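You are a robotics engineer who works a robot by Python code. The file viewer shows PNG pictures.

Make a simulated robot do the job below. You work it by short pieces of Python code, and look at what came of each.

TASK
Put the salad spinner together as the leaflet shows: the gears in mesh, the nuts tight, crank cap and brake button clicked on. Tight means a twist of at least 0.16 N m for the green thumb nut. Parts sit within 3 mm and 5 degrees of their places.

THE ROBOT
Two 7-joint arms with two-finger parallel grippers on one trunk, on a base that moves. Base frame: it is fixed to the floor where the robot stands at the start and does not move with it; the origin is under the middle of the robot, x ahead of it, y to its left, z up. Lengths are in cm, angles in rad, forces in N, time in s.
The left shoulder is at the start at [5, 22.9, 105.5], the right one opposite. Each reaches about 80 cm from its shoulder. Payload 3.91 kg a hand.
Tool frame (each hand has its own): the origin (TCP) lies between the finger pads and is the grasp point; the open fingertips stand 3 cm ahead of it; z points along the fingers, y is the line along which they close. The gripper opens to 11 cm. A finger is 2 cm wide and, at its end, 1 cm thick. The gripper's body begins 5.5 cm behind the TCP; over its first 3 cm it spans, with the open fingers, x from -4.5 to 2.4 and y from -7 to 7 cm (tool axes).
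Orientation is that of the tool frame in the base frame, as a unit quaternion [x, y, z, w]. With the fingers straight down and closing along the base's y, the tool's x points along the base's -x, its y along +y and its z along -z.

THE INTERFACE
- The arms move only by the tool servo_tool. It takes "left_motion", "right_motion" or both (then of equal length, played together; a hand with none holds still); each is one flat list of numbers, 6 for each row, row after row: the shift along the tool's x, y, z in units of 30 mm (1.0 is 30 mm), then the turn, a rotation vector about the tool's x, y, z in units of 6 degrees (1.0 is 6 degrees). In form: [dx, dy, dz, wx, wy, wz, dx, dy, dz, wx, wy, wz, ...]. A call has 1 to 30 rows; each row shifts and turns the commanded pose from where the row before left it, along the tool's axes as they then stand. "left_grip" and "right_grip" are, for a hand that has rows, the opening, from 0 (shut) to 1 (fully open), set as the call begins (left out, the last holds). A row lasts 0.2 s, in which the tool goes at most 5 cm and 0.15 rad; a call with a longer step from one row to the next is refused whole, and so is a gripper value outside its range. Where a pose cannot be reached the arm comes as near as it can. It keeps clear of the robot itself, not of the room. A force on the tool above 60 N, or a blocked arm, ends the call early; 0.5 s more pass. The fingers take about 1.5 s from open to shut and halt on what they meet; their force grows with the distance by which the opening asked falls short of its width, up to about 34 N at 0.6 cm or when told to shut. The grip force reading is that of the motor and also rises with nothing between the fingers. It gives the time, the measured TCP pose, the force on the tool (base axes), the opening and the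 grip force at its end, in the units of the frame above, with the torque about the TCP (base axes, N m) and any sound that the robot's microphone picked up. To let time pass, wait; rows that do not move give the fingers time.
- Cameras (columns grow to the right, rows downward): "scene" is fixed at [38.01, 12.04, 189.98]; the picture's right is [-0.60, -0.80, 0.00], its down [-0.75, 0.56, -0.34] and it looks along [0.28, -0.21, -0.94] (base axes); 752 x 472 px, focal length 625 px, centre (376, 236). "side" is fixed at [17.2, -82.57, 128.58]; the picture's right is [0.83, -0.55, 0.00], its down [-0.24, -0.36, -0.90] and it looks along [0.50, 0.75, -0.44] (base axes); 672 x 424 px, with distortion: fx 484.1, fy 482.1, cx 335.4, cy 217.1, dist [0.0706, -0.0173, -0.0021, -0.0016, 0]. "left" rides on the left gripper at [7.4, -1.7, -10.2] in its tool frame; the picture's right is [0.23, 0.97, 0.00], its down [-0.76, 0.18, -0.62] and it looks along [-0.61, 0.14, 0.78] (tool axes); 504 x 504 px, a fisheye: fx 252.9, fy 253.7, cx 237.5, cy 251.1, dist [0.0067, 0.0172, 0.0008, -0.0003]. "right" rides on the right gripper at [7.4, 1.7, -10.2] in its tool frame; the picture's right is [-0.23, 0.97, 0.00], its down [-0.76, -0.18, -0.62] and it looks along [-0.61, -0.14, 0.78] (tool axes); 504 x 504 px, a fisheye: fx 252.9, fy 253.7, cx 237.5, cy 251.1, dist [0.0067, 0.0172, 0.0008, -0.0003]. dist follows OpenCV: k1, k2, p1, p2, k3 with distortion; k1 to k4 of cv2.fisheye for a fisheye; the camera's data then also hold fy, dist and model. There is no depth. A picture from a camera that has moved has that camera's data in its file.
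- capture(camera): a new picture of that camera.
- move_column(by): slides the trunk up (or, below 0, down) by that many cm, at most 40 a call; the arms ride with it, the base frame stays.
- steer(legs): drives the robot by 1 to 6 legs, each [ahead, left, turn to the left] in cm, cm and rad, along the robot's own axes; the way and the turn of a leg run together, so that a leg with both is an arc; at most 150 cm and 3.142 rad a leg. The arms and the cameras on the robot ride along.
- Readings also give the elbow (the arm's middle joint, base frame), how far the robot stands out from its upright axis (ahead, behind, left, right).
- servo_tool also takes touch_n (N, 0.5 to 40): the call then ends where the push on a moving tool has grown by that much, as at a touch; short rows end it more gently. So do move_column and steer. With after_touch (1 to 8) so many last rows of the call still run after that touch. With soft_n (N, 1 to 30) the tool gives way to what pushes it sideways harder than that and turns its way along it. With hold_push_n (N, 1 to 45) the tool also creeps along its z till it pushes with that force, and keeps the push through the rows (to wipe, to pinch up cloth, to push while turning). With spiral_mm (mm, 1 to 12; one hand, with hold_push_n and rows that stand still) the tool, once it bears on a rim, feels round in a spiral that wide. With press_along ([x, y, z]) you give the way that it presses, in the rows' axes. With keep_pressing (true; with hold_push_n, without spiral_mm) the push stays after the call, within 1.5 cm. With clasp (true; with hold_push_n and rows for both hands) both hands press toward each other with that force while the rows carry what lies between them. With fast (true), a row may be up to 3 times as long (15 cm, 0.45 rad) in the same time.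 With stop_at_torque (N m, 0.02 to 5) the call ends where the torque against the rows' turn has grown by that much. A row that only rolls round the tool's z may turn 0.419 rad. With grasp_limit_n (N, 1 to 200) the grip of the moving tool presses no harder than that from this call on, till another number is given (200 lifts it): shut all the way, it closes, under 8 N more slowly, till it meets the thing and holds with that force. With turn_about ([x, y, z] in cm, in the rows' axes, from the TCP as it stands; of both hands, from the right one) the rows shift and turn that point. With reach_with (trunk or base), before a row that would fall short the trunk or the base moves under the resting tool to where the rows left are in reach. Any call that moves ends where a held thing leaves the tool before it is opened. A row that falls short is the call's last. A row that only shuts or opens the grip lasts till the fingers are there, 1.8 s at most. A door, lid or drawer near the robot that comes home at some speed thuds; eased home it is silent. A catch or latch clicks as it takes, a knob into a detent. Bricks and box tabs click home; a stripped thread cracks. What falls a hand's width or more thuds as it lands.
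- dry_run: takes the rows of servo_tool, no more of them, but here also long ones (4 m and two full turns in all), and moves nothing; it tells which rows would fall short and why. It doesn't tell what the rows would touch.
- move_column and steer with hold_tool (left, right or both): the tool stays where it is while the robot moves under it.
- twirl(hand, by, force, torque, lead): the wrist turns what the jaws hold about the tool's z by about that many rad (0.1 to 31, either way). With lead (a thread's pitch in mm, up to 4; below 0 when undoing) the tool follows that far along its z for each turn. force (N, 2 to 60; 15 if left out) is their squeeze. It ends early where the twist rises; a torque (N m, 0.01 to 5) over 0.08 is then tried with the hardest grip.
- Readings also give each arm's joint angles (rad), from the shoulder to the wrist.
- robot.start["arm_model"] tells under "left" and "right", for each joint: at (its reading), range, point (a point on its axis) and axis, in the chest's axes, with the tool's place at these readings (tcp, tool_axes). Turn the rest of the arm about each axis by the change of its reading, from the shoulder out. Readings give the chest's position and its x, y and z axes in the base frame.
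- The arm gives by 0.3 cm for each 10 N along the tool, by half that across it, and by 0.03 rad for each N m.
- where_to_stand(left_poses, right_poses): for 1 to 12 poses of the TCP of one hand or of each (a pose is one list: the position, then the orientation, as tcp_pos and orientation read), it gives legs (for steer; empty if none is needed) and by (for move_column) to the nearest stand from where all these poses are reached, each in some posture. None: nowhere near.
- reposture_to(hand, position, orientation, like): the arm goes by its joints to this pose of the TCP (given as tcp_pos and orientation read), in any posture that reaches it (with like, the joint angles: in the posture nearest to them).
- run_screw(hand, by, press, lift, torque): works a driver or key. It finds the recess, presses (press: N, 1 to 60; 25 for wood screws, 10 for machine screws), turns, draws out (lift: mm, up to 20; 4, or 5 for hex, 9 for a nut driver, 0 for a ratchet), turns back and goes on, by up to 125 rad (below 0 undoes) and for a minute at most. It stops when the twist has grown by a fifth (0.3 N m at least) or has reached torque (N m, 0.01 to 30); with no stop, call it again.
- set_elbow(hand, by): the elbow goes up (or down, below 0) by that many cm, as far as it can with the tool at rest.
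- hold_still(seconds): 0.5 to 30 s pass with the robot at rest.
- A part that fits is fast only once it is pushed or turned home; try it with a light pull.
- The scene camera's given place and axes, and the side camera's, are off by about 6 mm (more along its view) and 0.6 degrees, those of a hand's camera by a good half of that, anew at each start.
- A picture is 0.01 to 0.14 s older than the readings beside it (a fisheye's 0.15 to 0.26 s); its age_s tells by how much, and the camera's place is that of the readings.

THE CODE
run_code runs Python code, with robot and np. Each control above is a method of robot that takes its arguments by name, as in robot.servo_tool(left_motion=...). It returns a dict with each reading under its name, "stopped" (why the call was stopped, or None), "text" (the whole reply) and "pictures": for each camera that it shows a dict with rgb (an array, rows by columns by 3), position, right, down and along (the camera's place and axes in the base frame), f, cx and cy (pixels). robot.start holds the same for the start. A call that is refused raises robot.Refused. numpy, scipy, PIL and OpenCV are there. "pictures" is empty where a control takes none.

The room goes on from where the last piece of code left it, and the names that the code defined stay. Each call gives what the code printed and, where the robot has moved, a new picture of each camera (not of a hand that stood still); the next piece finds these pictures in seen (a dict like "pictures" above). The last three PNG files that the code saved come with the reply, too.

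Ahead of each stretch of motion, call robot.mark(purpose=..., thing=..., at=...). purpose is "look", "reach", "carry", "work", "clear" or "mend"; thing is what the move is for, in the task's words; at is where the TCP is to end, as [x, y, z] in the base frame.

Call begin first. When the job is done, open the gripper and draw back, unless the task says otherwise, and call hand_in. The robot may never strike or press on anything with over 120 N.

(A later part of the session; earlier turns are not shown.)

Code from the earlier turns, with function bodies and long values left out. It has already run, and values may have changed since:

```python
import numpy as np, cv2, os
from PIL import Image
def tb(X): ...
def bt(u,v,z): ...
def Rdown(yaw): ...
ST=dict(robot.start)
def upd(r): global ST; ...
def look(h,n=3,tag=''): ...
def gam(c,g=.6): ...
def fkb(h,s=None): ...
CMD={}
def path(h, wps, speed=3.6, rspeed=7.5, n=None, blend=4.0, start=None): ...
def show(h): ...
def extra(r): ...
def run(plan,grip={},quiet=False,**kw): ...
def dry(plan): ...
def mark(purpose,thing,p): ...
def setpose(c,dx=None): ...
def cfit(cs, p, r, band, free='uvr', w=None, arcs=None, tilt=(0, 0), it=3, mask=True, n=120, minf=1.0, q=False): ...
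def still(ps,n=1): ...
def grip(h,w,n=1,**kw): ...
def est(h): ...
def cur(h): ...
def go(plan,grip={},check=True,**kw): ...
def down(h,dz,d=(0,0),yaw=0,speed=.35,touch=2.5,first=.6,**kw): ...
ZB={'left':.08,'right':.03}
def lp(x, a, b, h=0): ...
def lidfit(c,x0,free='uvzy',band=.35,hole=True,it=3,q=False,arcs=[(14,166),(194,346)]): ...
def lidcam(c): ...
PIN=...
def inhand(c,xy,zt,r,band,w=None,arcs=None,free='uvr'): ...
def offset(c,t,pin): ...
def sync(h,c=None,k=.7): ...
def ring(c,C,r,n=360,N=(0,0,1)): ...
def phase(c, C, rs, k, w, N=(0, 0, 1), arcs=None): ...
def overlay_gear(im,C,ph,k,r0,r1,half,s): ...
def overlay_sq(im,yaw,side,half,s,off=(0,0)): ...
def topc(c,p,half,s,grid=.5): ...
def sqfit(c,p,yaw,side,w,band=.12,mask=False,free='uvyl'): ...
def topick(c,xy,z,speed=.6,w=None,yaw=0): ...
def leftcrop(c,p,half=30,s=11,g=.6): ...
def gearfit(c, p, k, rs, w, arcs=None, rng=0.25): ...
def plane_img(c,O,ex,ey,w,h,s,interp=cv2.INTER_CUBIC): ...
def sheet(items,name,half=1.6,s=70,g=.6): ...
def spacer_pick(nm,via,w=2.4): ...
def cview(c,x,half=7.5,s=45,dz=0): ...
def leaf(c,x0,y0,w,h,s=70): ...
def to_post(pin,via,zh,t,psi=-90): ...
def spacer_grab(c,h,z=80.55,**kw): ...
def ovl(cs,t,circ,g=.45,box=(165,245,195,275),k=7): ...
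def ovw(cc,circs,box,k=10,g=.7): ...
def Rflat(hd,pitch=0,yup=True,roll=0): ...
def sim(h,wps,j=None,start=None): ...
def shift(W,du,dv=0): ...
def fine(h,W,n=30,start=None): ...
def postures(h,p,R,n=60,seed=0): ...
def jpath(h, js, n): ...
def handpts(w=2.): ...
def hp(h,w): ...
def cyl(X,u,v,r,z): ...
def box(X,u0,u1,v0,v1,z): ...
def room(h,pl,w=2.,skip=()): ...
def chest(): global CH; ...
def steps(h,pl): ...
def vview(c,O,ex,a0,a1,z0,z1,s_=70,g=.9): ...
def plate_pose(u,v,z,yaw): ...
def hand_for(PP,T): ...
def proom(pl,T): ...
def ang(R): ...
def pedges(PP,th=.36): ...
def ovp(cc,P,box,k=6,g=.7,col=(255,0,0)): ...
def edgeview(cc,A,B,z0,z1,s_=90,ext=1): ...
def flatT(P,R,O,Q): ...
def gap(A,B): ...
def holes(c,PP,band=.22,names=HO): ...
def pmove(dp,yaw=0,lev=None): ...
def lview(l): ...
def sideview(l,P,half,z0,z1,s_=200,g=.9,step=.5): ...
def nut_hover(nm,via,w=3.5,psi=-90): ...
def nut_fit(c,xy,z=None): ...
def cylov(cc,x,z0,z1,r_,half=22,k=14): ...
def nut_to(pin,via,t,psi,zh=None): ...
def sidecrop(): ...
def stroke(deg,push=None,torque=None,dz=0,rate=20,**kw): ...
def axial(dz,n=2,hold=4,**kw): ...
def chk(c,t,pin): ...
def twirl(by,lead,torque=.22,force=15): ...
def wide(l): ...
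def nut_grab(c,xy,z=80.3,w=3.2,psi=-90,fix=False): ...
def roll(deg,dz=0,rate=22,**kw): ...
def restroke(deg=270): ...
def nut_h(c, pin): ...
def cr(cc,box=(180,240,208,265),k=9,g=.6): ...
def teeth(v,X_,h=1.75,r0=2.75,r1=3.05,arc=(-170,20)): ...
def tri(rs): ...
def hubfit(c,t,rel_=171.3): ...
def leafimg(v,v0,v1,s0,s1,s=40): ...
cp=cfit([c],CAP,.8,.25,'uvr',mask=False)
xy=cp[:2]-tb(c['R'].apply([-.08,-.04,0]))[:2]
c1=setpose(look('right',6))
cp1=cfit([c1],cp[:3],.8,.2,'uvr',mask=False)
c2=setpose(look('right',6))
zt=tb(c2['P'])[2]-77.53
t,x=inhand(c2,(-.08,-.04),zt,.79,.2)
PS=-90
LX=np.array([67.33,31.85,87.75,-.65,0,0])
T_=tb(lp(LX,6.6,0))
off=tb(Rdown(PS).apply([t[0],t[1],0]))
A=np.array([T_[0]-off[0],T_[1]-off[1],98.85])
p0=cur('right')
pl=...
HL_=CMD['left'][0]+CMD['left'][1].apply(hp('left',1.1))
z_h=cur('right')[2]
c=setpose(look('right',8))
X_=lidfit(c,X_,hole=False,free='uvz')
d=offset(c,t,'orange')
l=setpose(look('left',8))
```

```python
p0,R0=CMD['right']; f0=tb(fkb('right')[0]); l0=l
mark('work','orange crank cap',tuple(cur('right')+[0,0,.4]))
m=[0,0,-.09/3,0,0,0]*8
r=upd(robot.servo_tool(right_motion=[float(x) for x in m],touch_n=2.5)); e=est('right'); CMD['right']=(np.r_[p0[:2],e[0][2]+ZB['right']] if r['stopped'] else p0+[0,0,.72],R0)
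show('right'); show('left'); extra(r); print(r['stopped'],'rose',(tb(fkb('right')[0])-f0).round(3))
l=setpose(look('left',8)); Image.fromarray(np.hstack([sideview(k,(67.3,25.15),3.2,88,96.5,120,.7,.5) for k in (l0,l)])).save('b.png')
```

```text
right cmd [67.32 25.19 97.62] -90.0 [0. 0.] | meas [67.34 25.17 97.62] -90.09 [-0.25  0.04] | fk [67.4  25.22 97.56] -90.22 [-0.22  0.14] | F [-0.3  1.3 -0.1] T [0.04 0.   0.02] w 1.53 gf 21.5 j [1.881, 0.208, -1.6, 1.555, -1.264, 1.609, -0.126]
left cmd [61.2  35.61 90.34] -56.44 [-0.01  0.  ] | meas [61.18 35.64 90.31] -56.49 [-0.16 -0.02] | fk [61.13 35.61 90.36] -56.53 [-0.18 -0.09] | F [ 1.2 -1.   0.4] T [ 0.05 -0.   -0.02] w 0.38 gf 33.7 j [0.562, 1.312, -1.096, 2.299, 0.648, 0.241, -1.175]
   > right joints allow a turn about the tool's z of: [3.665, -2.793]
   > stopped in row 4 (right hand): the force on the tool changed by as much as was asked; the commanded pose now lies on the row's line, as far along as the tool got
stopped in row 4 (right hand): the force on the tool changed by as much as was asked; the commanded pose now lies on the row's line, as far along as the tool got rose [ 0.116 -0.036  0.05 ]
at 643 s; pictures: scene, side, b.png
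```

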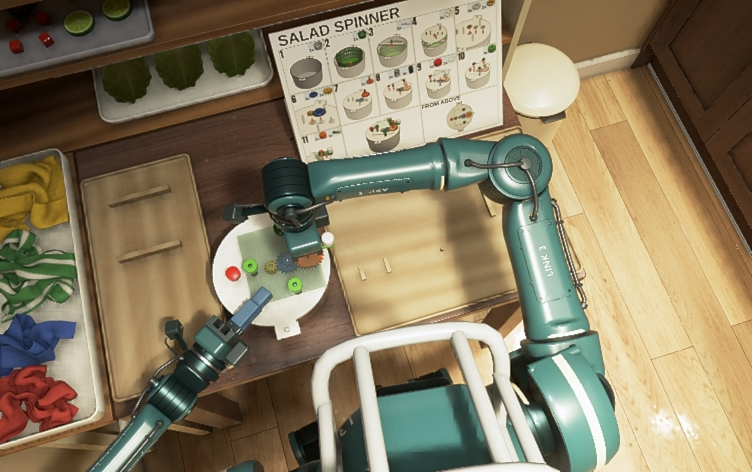

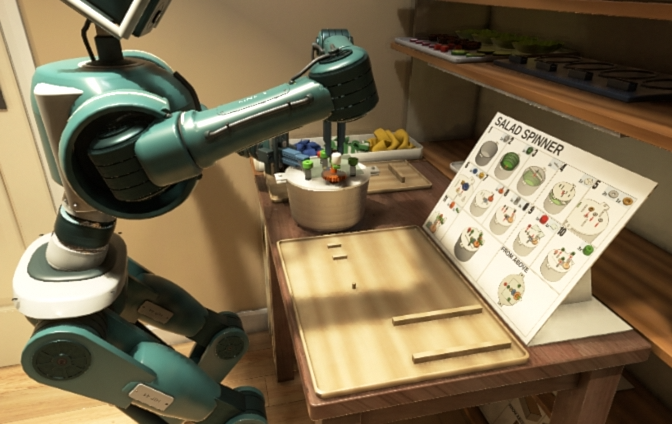

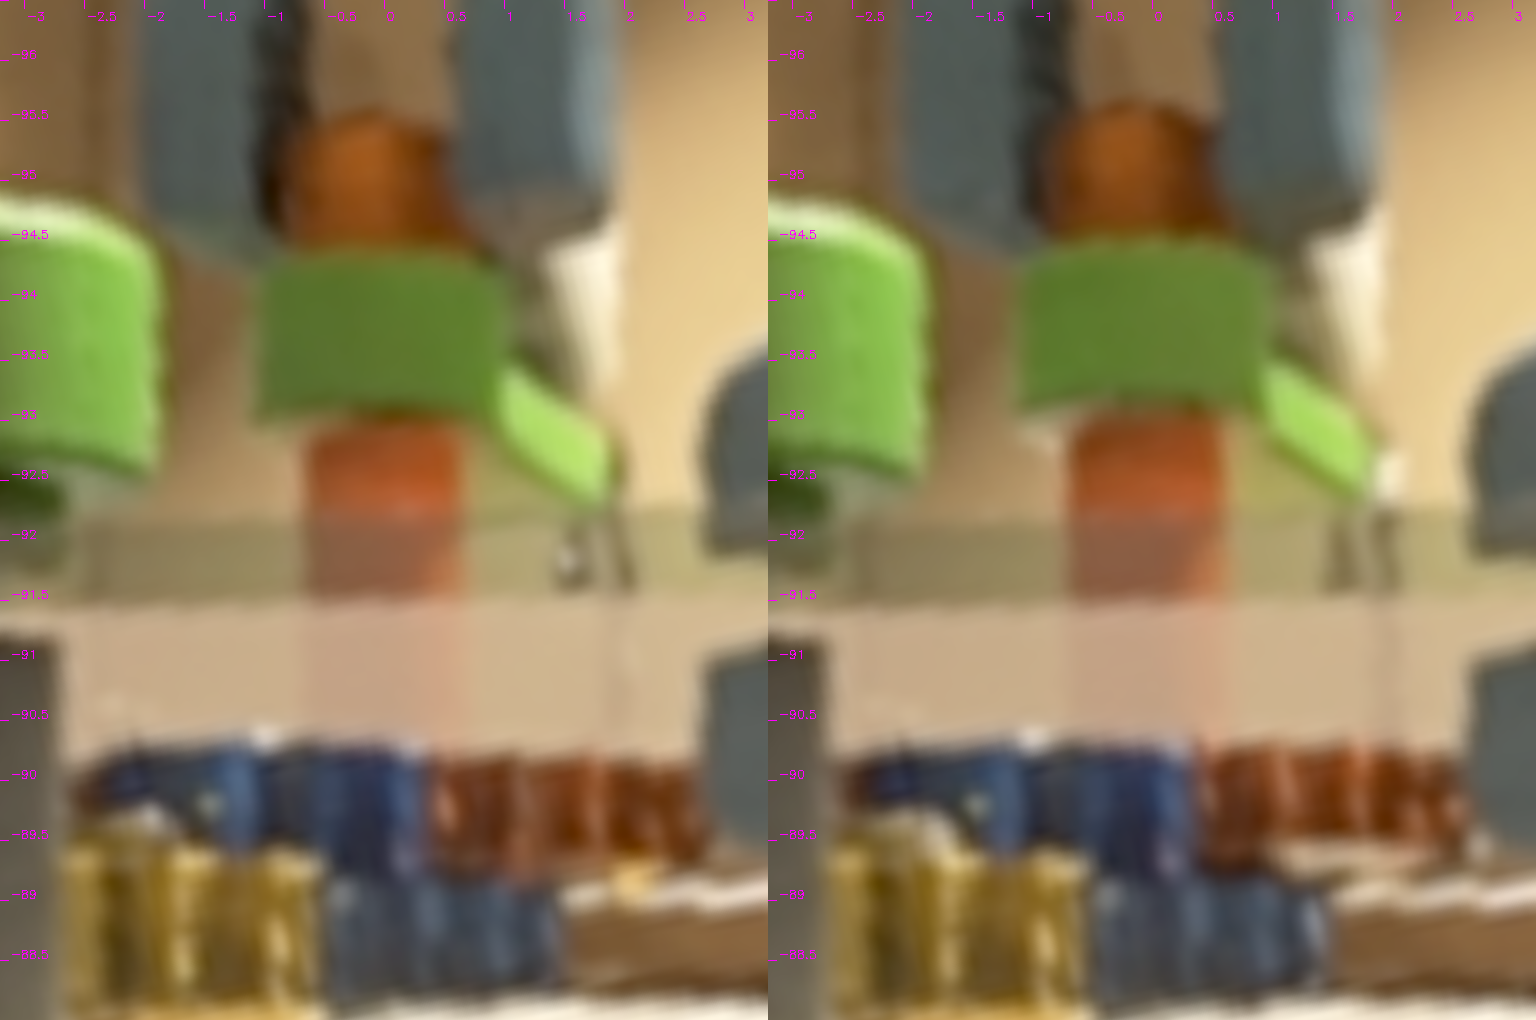

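```python
pR=cur('right'); pL=cur('left'); RL=CMD['left'][1]; bk=-tb(RL.apply([0,0,1])); print(bk.round(3))
eR=np.array([pR[0]-1,pR[1]-3,105.]); eL=pL+bk*8.5
plR=path('right',[(pR+[0,0,4.5],Rdown(-90)),(eR,Rdown(-90))],n=9,blend=2); plL=path('left',[(eL,RL)],n=9)
room('right',plR,2.8); room('left',plL,1.15); dry({'right':plR,'left':plL})
mark('clear','orange crank cap',tuple(eR))
run({'right':[CMD['right']],'left':[CMD['left']]},{'right':2.8,'left':1.15},grasp_limit_n=200)
assert ST['left_grip_width']>.9 and ST['right_grip_width']>2.4
go({'right':still(plR,2),'left':still(plL,2)},check=False)
c=setpose(look('right',8)); X_=lidfit(c,LX,hole=False)
Image.fromarray(topc(gam(c,1.),tb(lp(X_,0,0,2.5)),12.5,44,2)).save('a.png')
l=setpose(look('left',8)); Image.fromarray(sideview(l,(67.3,30),12,84,98,55,.8,1)).save('b.png'); sidecrop().save('c.png')
```

```text
[-0.553  0.833 -0.   ]
right room {'shaft': (np.float64(0.9), 0), 'pF': (np.float64(4.2), 0), 'pN': (np.float64(4.4), 0)}
left room {'bowl': (np.float64(0.6), 2), 'tabs': (np.float64(0.2), 1), 'pL': (np.float64(3.0), 0), 'pN': (np.float64(3.5), 0), 'stem': (np.float64(4.1), 0)}
9 every row is in reach
right cmd [67.32 25.19 97.62] -90.0 [0. 0.] | meas [67.35 25.18 97.63] -90.09 [-0.19  0.13] | fk [67.39 25.24 97.57] -90.16 [-0.22  0.13] | F [ 0.4  0.1 -0.9] T [-0.01 -0.   -0.02] w 2.82 gf 0.0 j [1.881, 0.208, -1.6, 1.555, -1.264, 1.609, -0.127]
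left cmd [61.2  35.61 90.34] -56.44 [-0.01  0.  ] | meas [61.18 35.64 90.32] -56.49 [-0.16 -0.02] | fk [61.13 35.62 90.36] -56.53 [-0.19 -0.09] | F [-0.9 -0.7  0. ] T [-0.03  0.01 -0.03] w 1.16 gf 0.1 j [0.562, 1.312, -1.096, 2.299, 0.648, 0.241, -1.175]
t 643.4 stopped None chest [ 25.01  19.82 105.46]
   > left_mean force: [0.17, -0.35, -0.27]
   > right_mean force: [0.18, 0.0, -0.1]
   > left joints allow a turn about the tool's z of: [3.491, -4.538]
   > right joints allow a turn about the tool's z of: [3.665, -2.793]
right cmd [ 66.32  22.19 105.  ] -90.0 [0. 0.] | meas [ 66.26  22.27 104.92] -90.09 [-0.19  0.13] | fk [ 66.32  22.21 104.98] -90.12 [-0.22  0.16] | F [ 0.6  0.5 -0.1] T [ 0.04 -0.03  0.03] w 2.82 gf 0.1 j [1.991, 0.281, -1.506, 1.562, -1.159, 1.745, -0.145]
left cmd [56.5  42.69 90.34] -56.44 [-0.01  0.  ] | meas [56.57 42.76 90.3 ] -56.49 [-0.16 -0.02] | fk [56.5  42.71 90.32] -56.51 [-0.21 -0.05] | F [ 0.3 -0.5  0.4] T [ 0.   -0.04  0.02] w 1.16 gf 0.0 j [0.463, 1.637, -1.14, 2.311, 0.625, 0.586, -1.147]
t 645.6 stopped None chest [ 25.01  19.81 105.46]
   > left_mean force: [-0.11, 0.15, -0.1]
   > right_mean force: [-0.12, 0.15, -0.22]
   > left joints allow a turn about the tool's z of: [1.745, -4.189]
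   > right joints allow a turn about the tool's z of: [3.84, -2.793]
lid right [67.29  31.787 87.756] yaw -0.71 tilt [0. 0.] med 0.2 103 0 [8, 8, 8, 8]
at 646 s; pictures: scene, right, left, side, a.png, b.png, c.png
```

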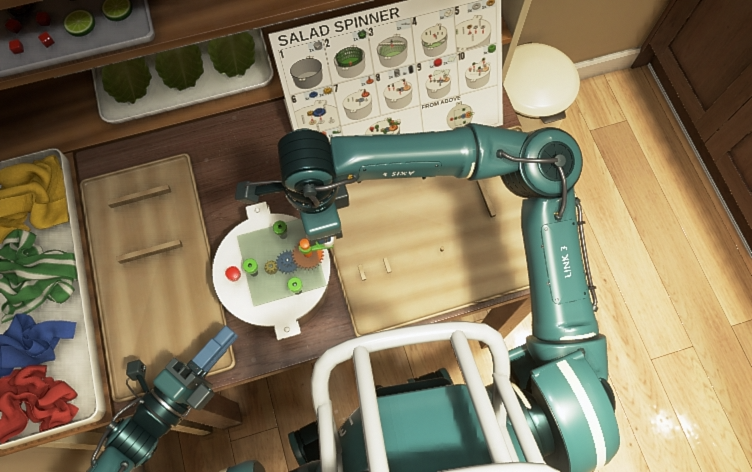

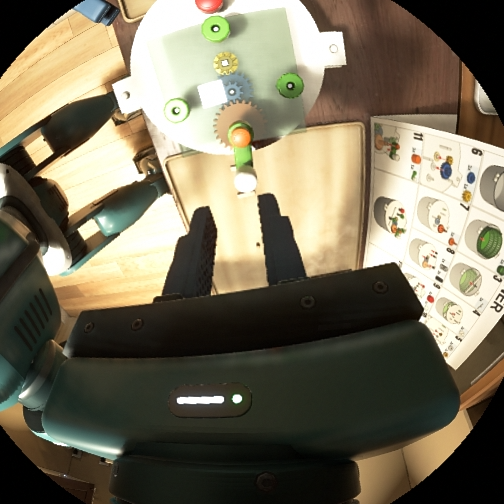

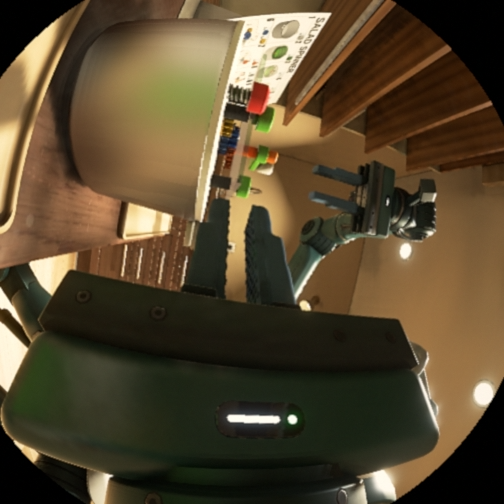

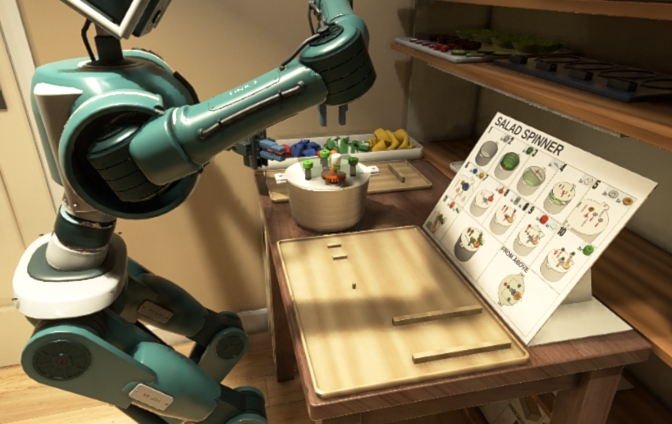

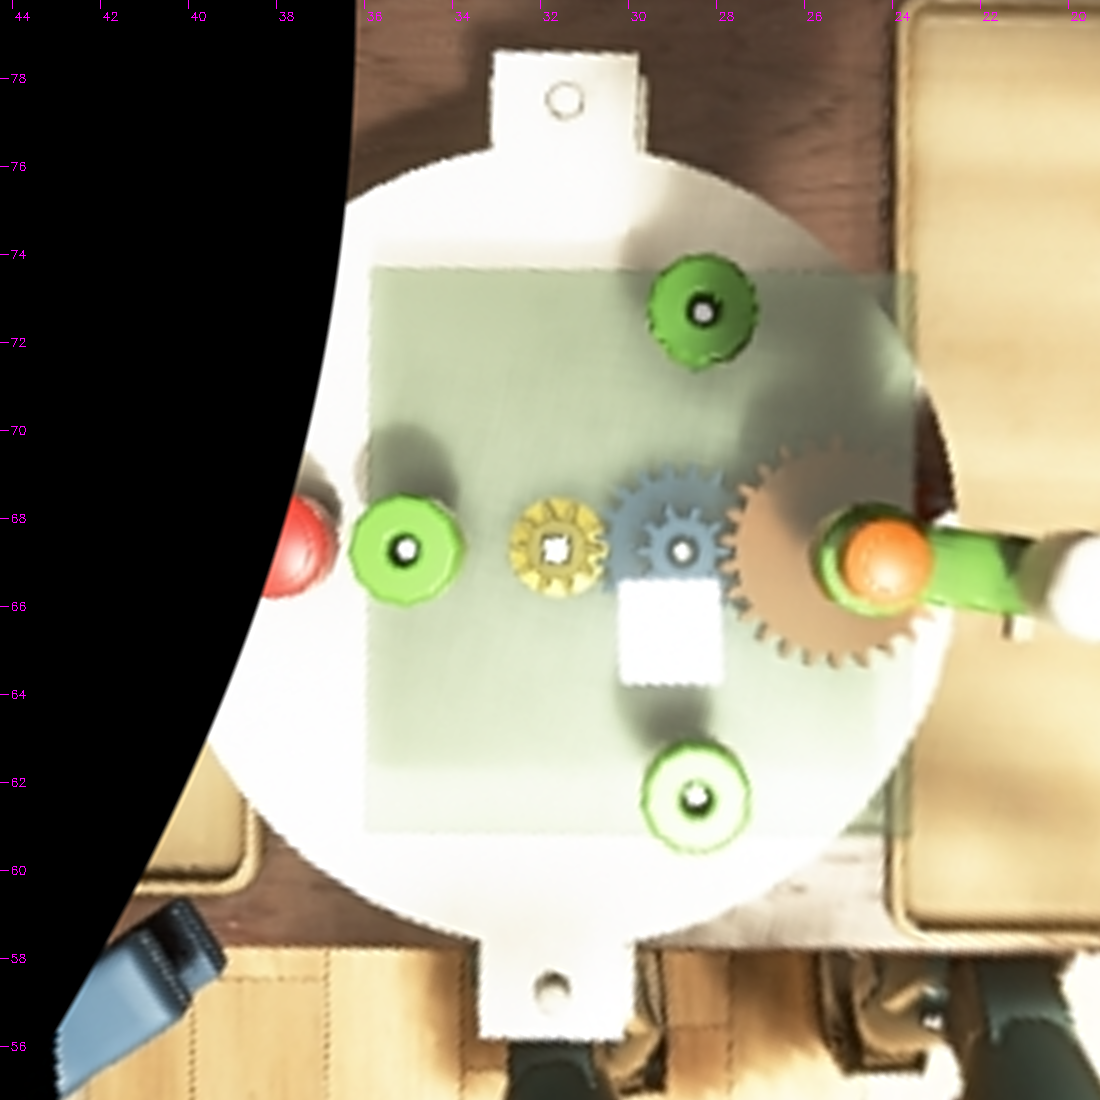

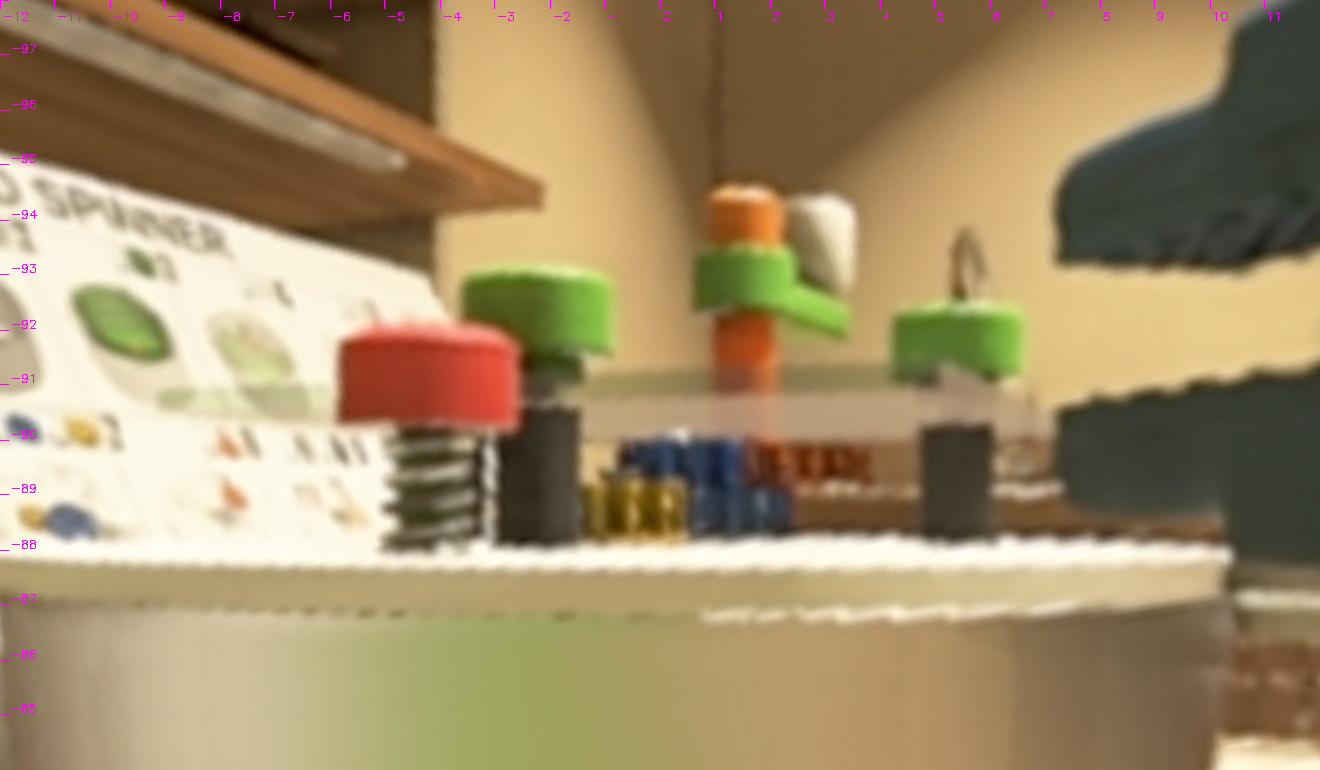

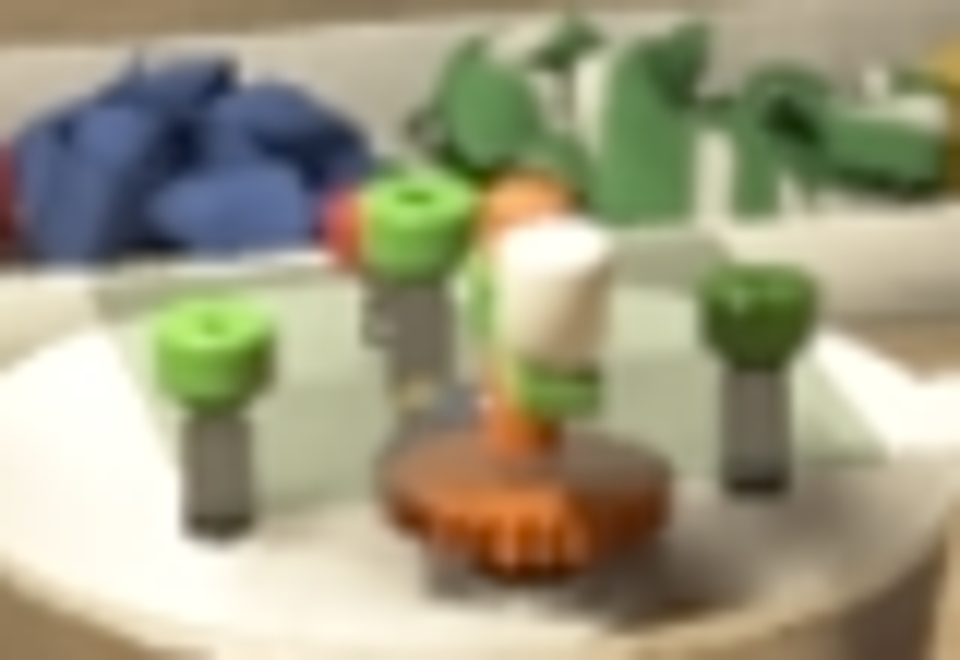

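```python
cA=c; lA=l
cp=cfit([cA],tb(lp(X_,6.6,0,7.36)),.79,.25,'uvr',mask=False); kn=cfit([cA],(cp[0]-.2,cp[1]-3.75,X_[2]+8.12),.955,.35,'uvr',mask=False,arcs=[(170,370)])
print('cap off axis',(cp[:2]-tb(lp(X_,6.6,0))[:2]).round(2),'crank dir',np.degrees(np.arctan2(kn[1]-cp[1],kn[0]-cp[0])).round(1),'lid axis',round(X_[3]-90,1))
for pin in ('postL','postN','postF'):
    P=tb(lp(X_,*PIN[pin][:2],4.1)); x=cfit([cA],P,1.17,.2,'uvr',mask=False,q=True); print(pin,(x[:2]-P[:2]).round(2),x[3].round(2))
Image.fromarray(sideview(lA,(67.3,25.15),4.5,87.5,96,110,.7,.5)).save('b.png')
eR=(61,0,105); eL=cur('left')+bk*5+[1,1.5,7]
plR=path('right',[(eR,Rdown(-90))],n=10); plL=path('left',[(eL,RL)],n=10); room('left',plL,11); room('right',plR,11)
mark('clear','salad spinner',eR)
go({'right':still(plR,2),'left':still(plL,2)},{'right':11,'left':11})
s=setpose(look('scene',6)); Image.fromarray(np.clip(gam(s,.9)['rgb'][130:420,60:600],0,255).astype(np.uint8)).resize((1620,870),Image.BICUBIC).save('a.png')
```

```text
circle [67.13  25.213 95.116] r 0.851 tilt [0. 0.] n [120] med 0.25
circle [66.779 21.589 95.876] r 0.92 tilt [0. 0.] n [67] med 0.2
cap off axis [-0.08  0.03] crank dir -95.5 lid axis -90.7
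postL [-0.04  0.02] 1.14
postN [-0.04 -0.02] 1.18
postF [-0.01 -0.01] 1.21
left room {'bowl': (np.float64(2.0), 0)}
right room {}
right cmd [ 61.  -0. 105.] -90.0 [0. 0.] | meas [ 6.0970e+01 -2.0000e-02  1.0508e+02] -89.93 [-0.03  0.16] | fk [ 61.03  -0.   105.04] -90.06 [-0.06  0.15] | F [0.1 0.5 1. ] T [0.   0.   0.03] w 10.93 gf 0.0 j [2.004, 1.014, -1.412, 2.08, -1.091, 1.899, -0.311]
left cmd [54.74 48.36 97.34] -56.44 [-0.01  0.  ] | meas [54.67 48.41 97.29] -56.4 [-0.07 -0.09] | fk [54.74 48.39 97.28] -56.48 [ 0.03 -0.04] | F [-0.6  0.3 -0.5] T [-0.06  0.01  0.06] w 10.99 gf 0.0 j [0.506, 1.963, -1.082, 2.323, 0.614, 0.826, -0.915]
t 648.1 stopped None chest [ 25.11  19.79 105.58]
   > left_mean force: [0.39, 0.06, -0.09]
   > right_mean force: [-0.54, -0.19, -0.1]
   > left joints allow a turn about the tool's z of: [3.665, -4.363]
   > right joints allow a turn about the tool's z of: [3.491, -2.618]
at 648 s; pictures: scene, right, left, side, b.png, a.png
```

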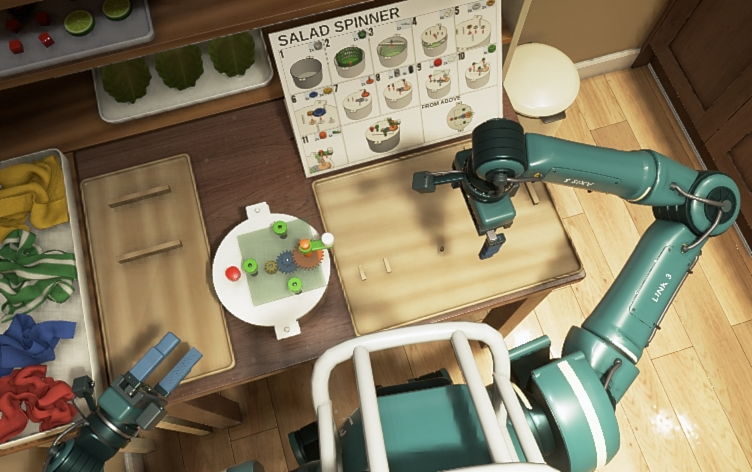

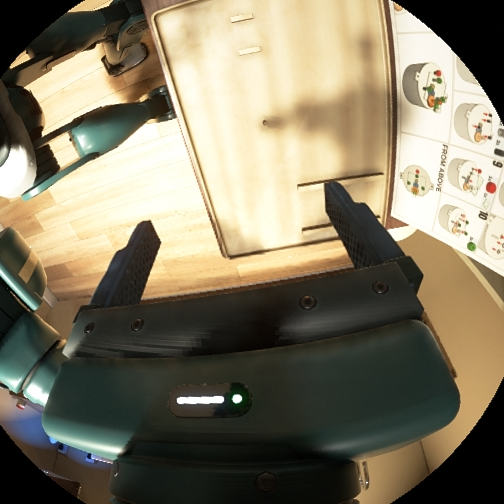

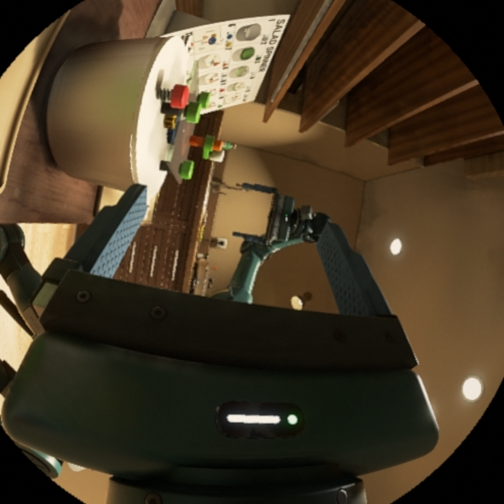

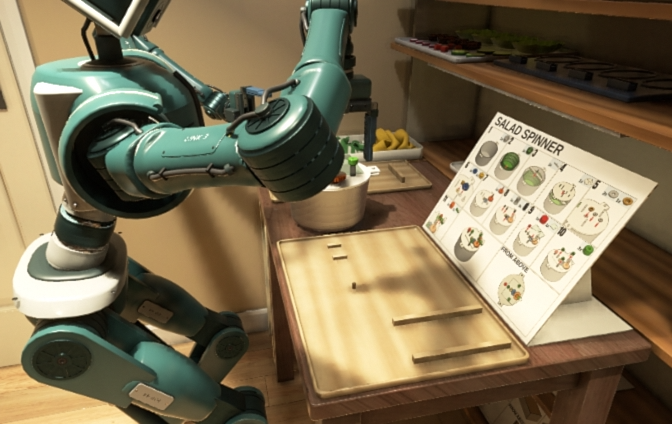

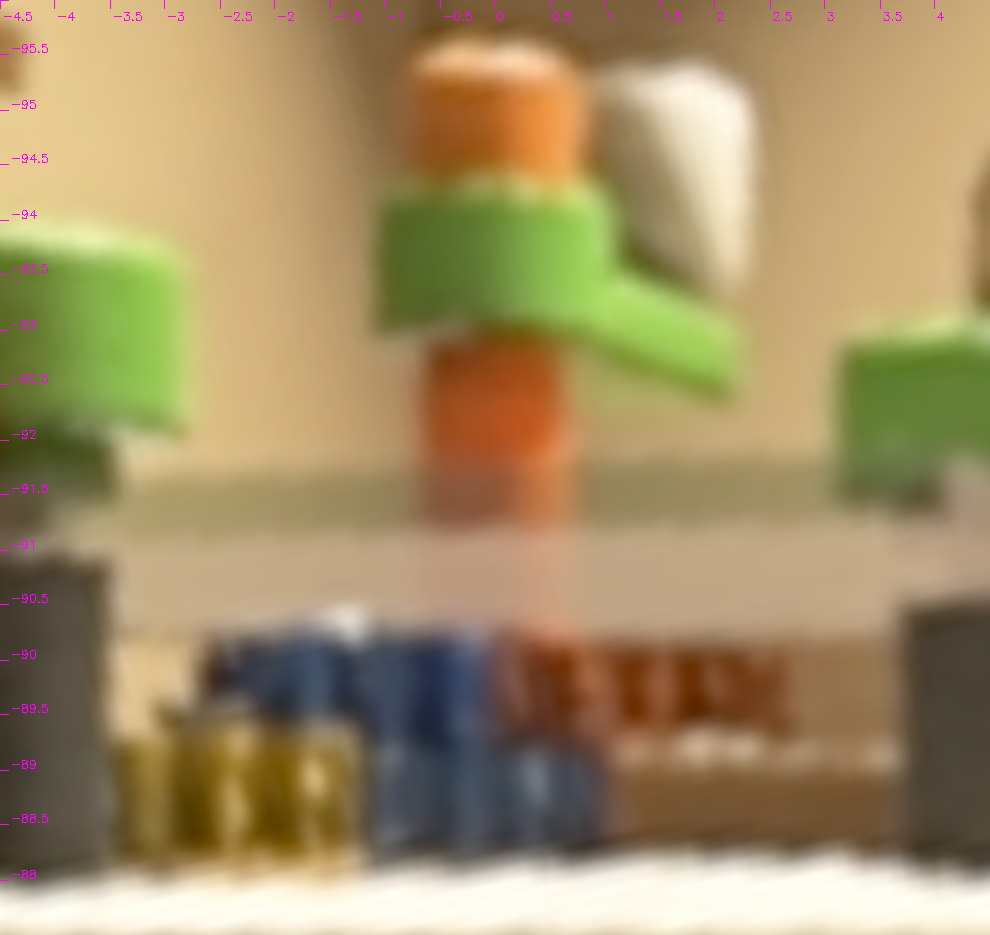

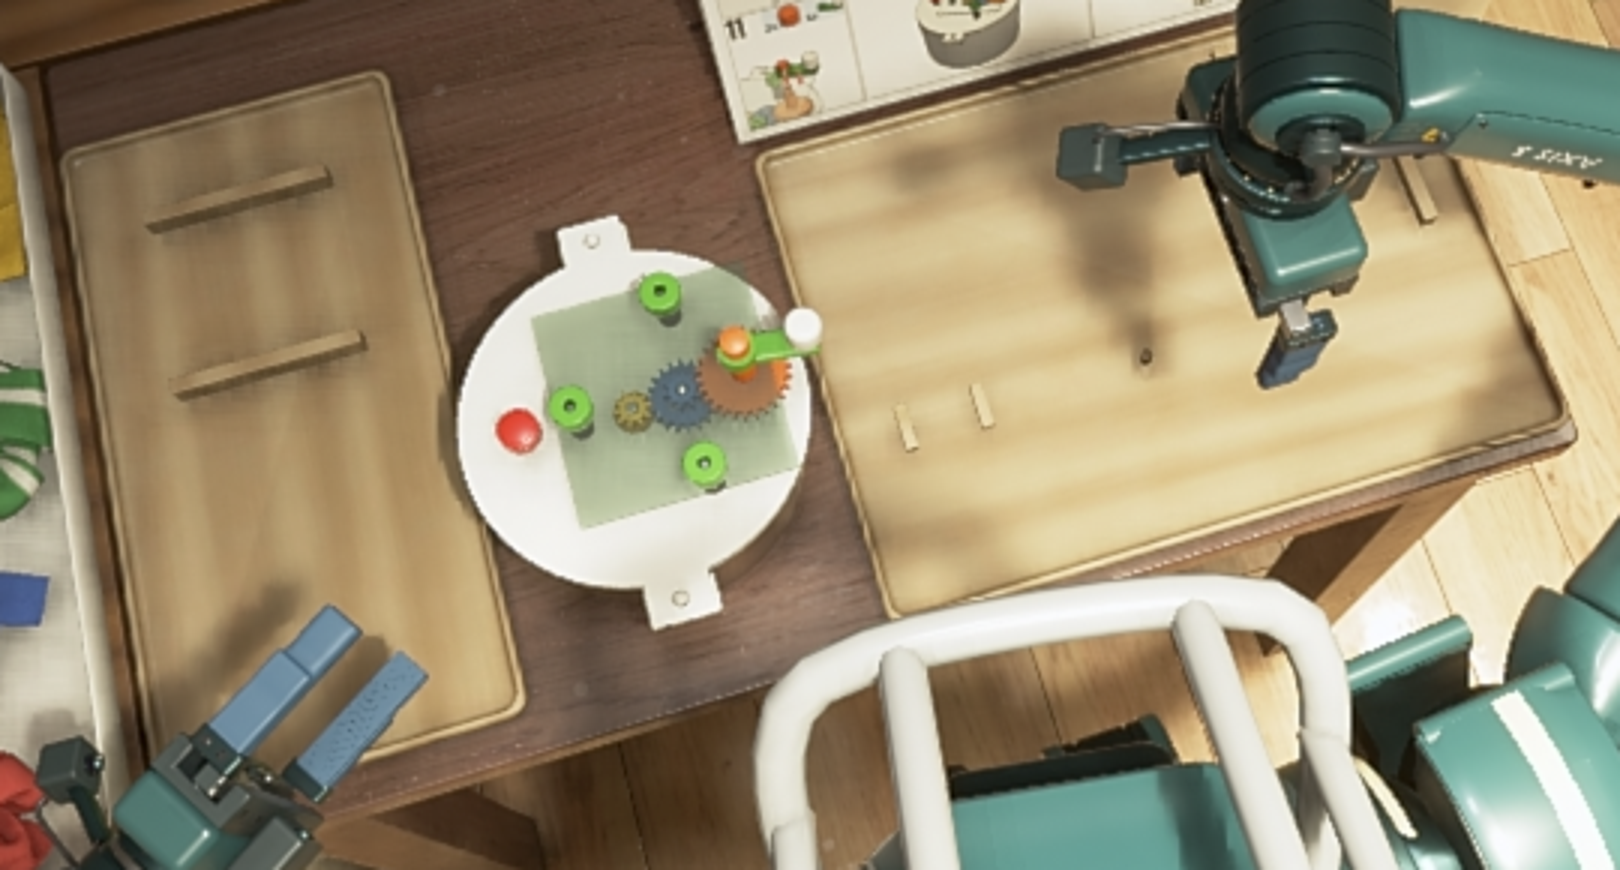

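Request:
hand_in()

```text
Handed in.
```

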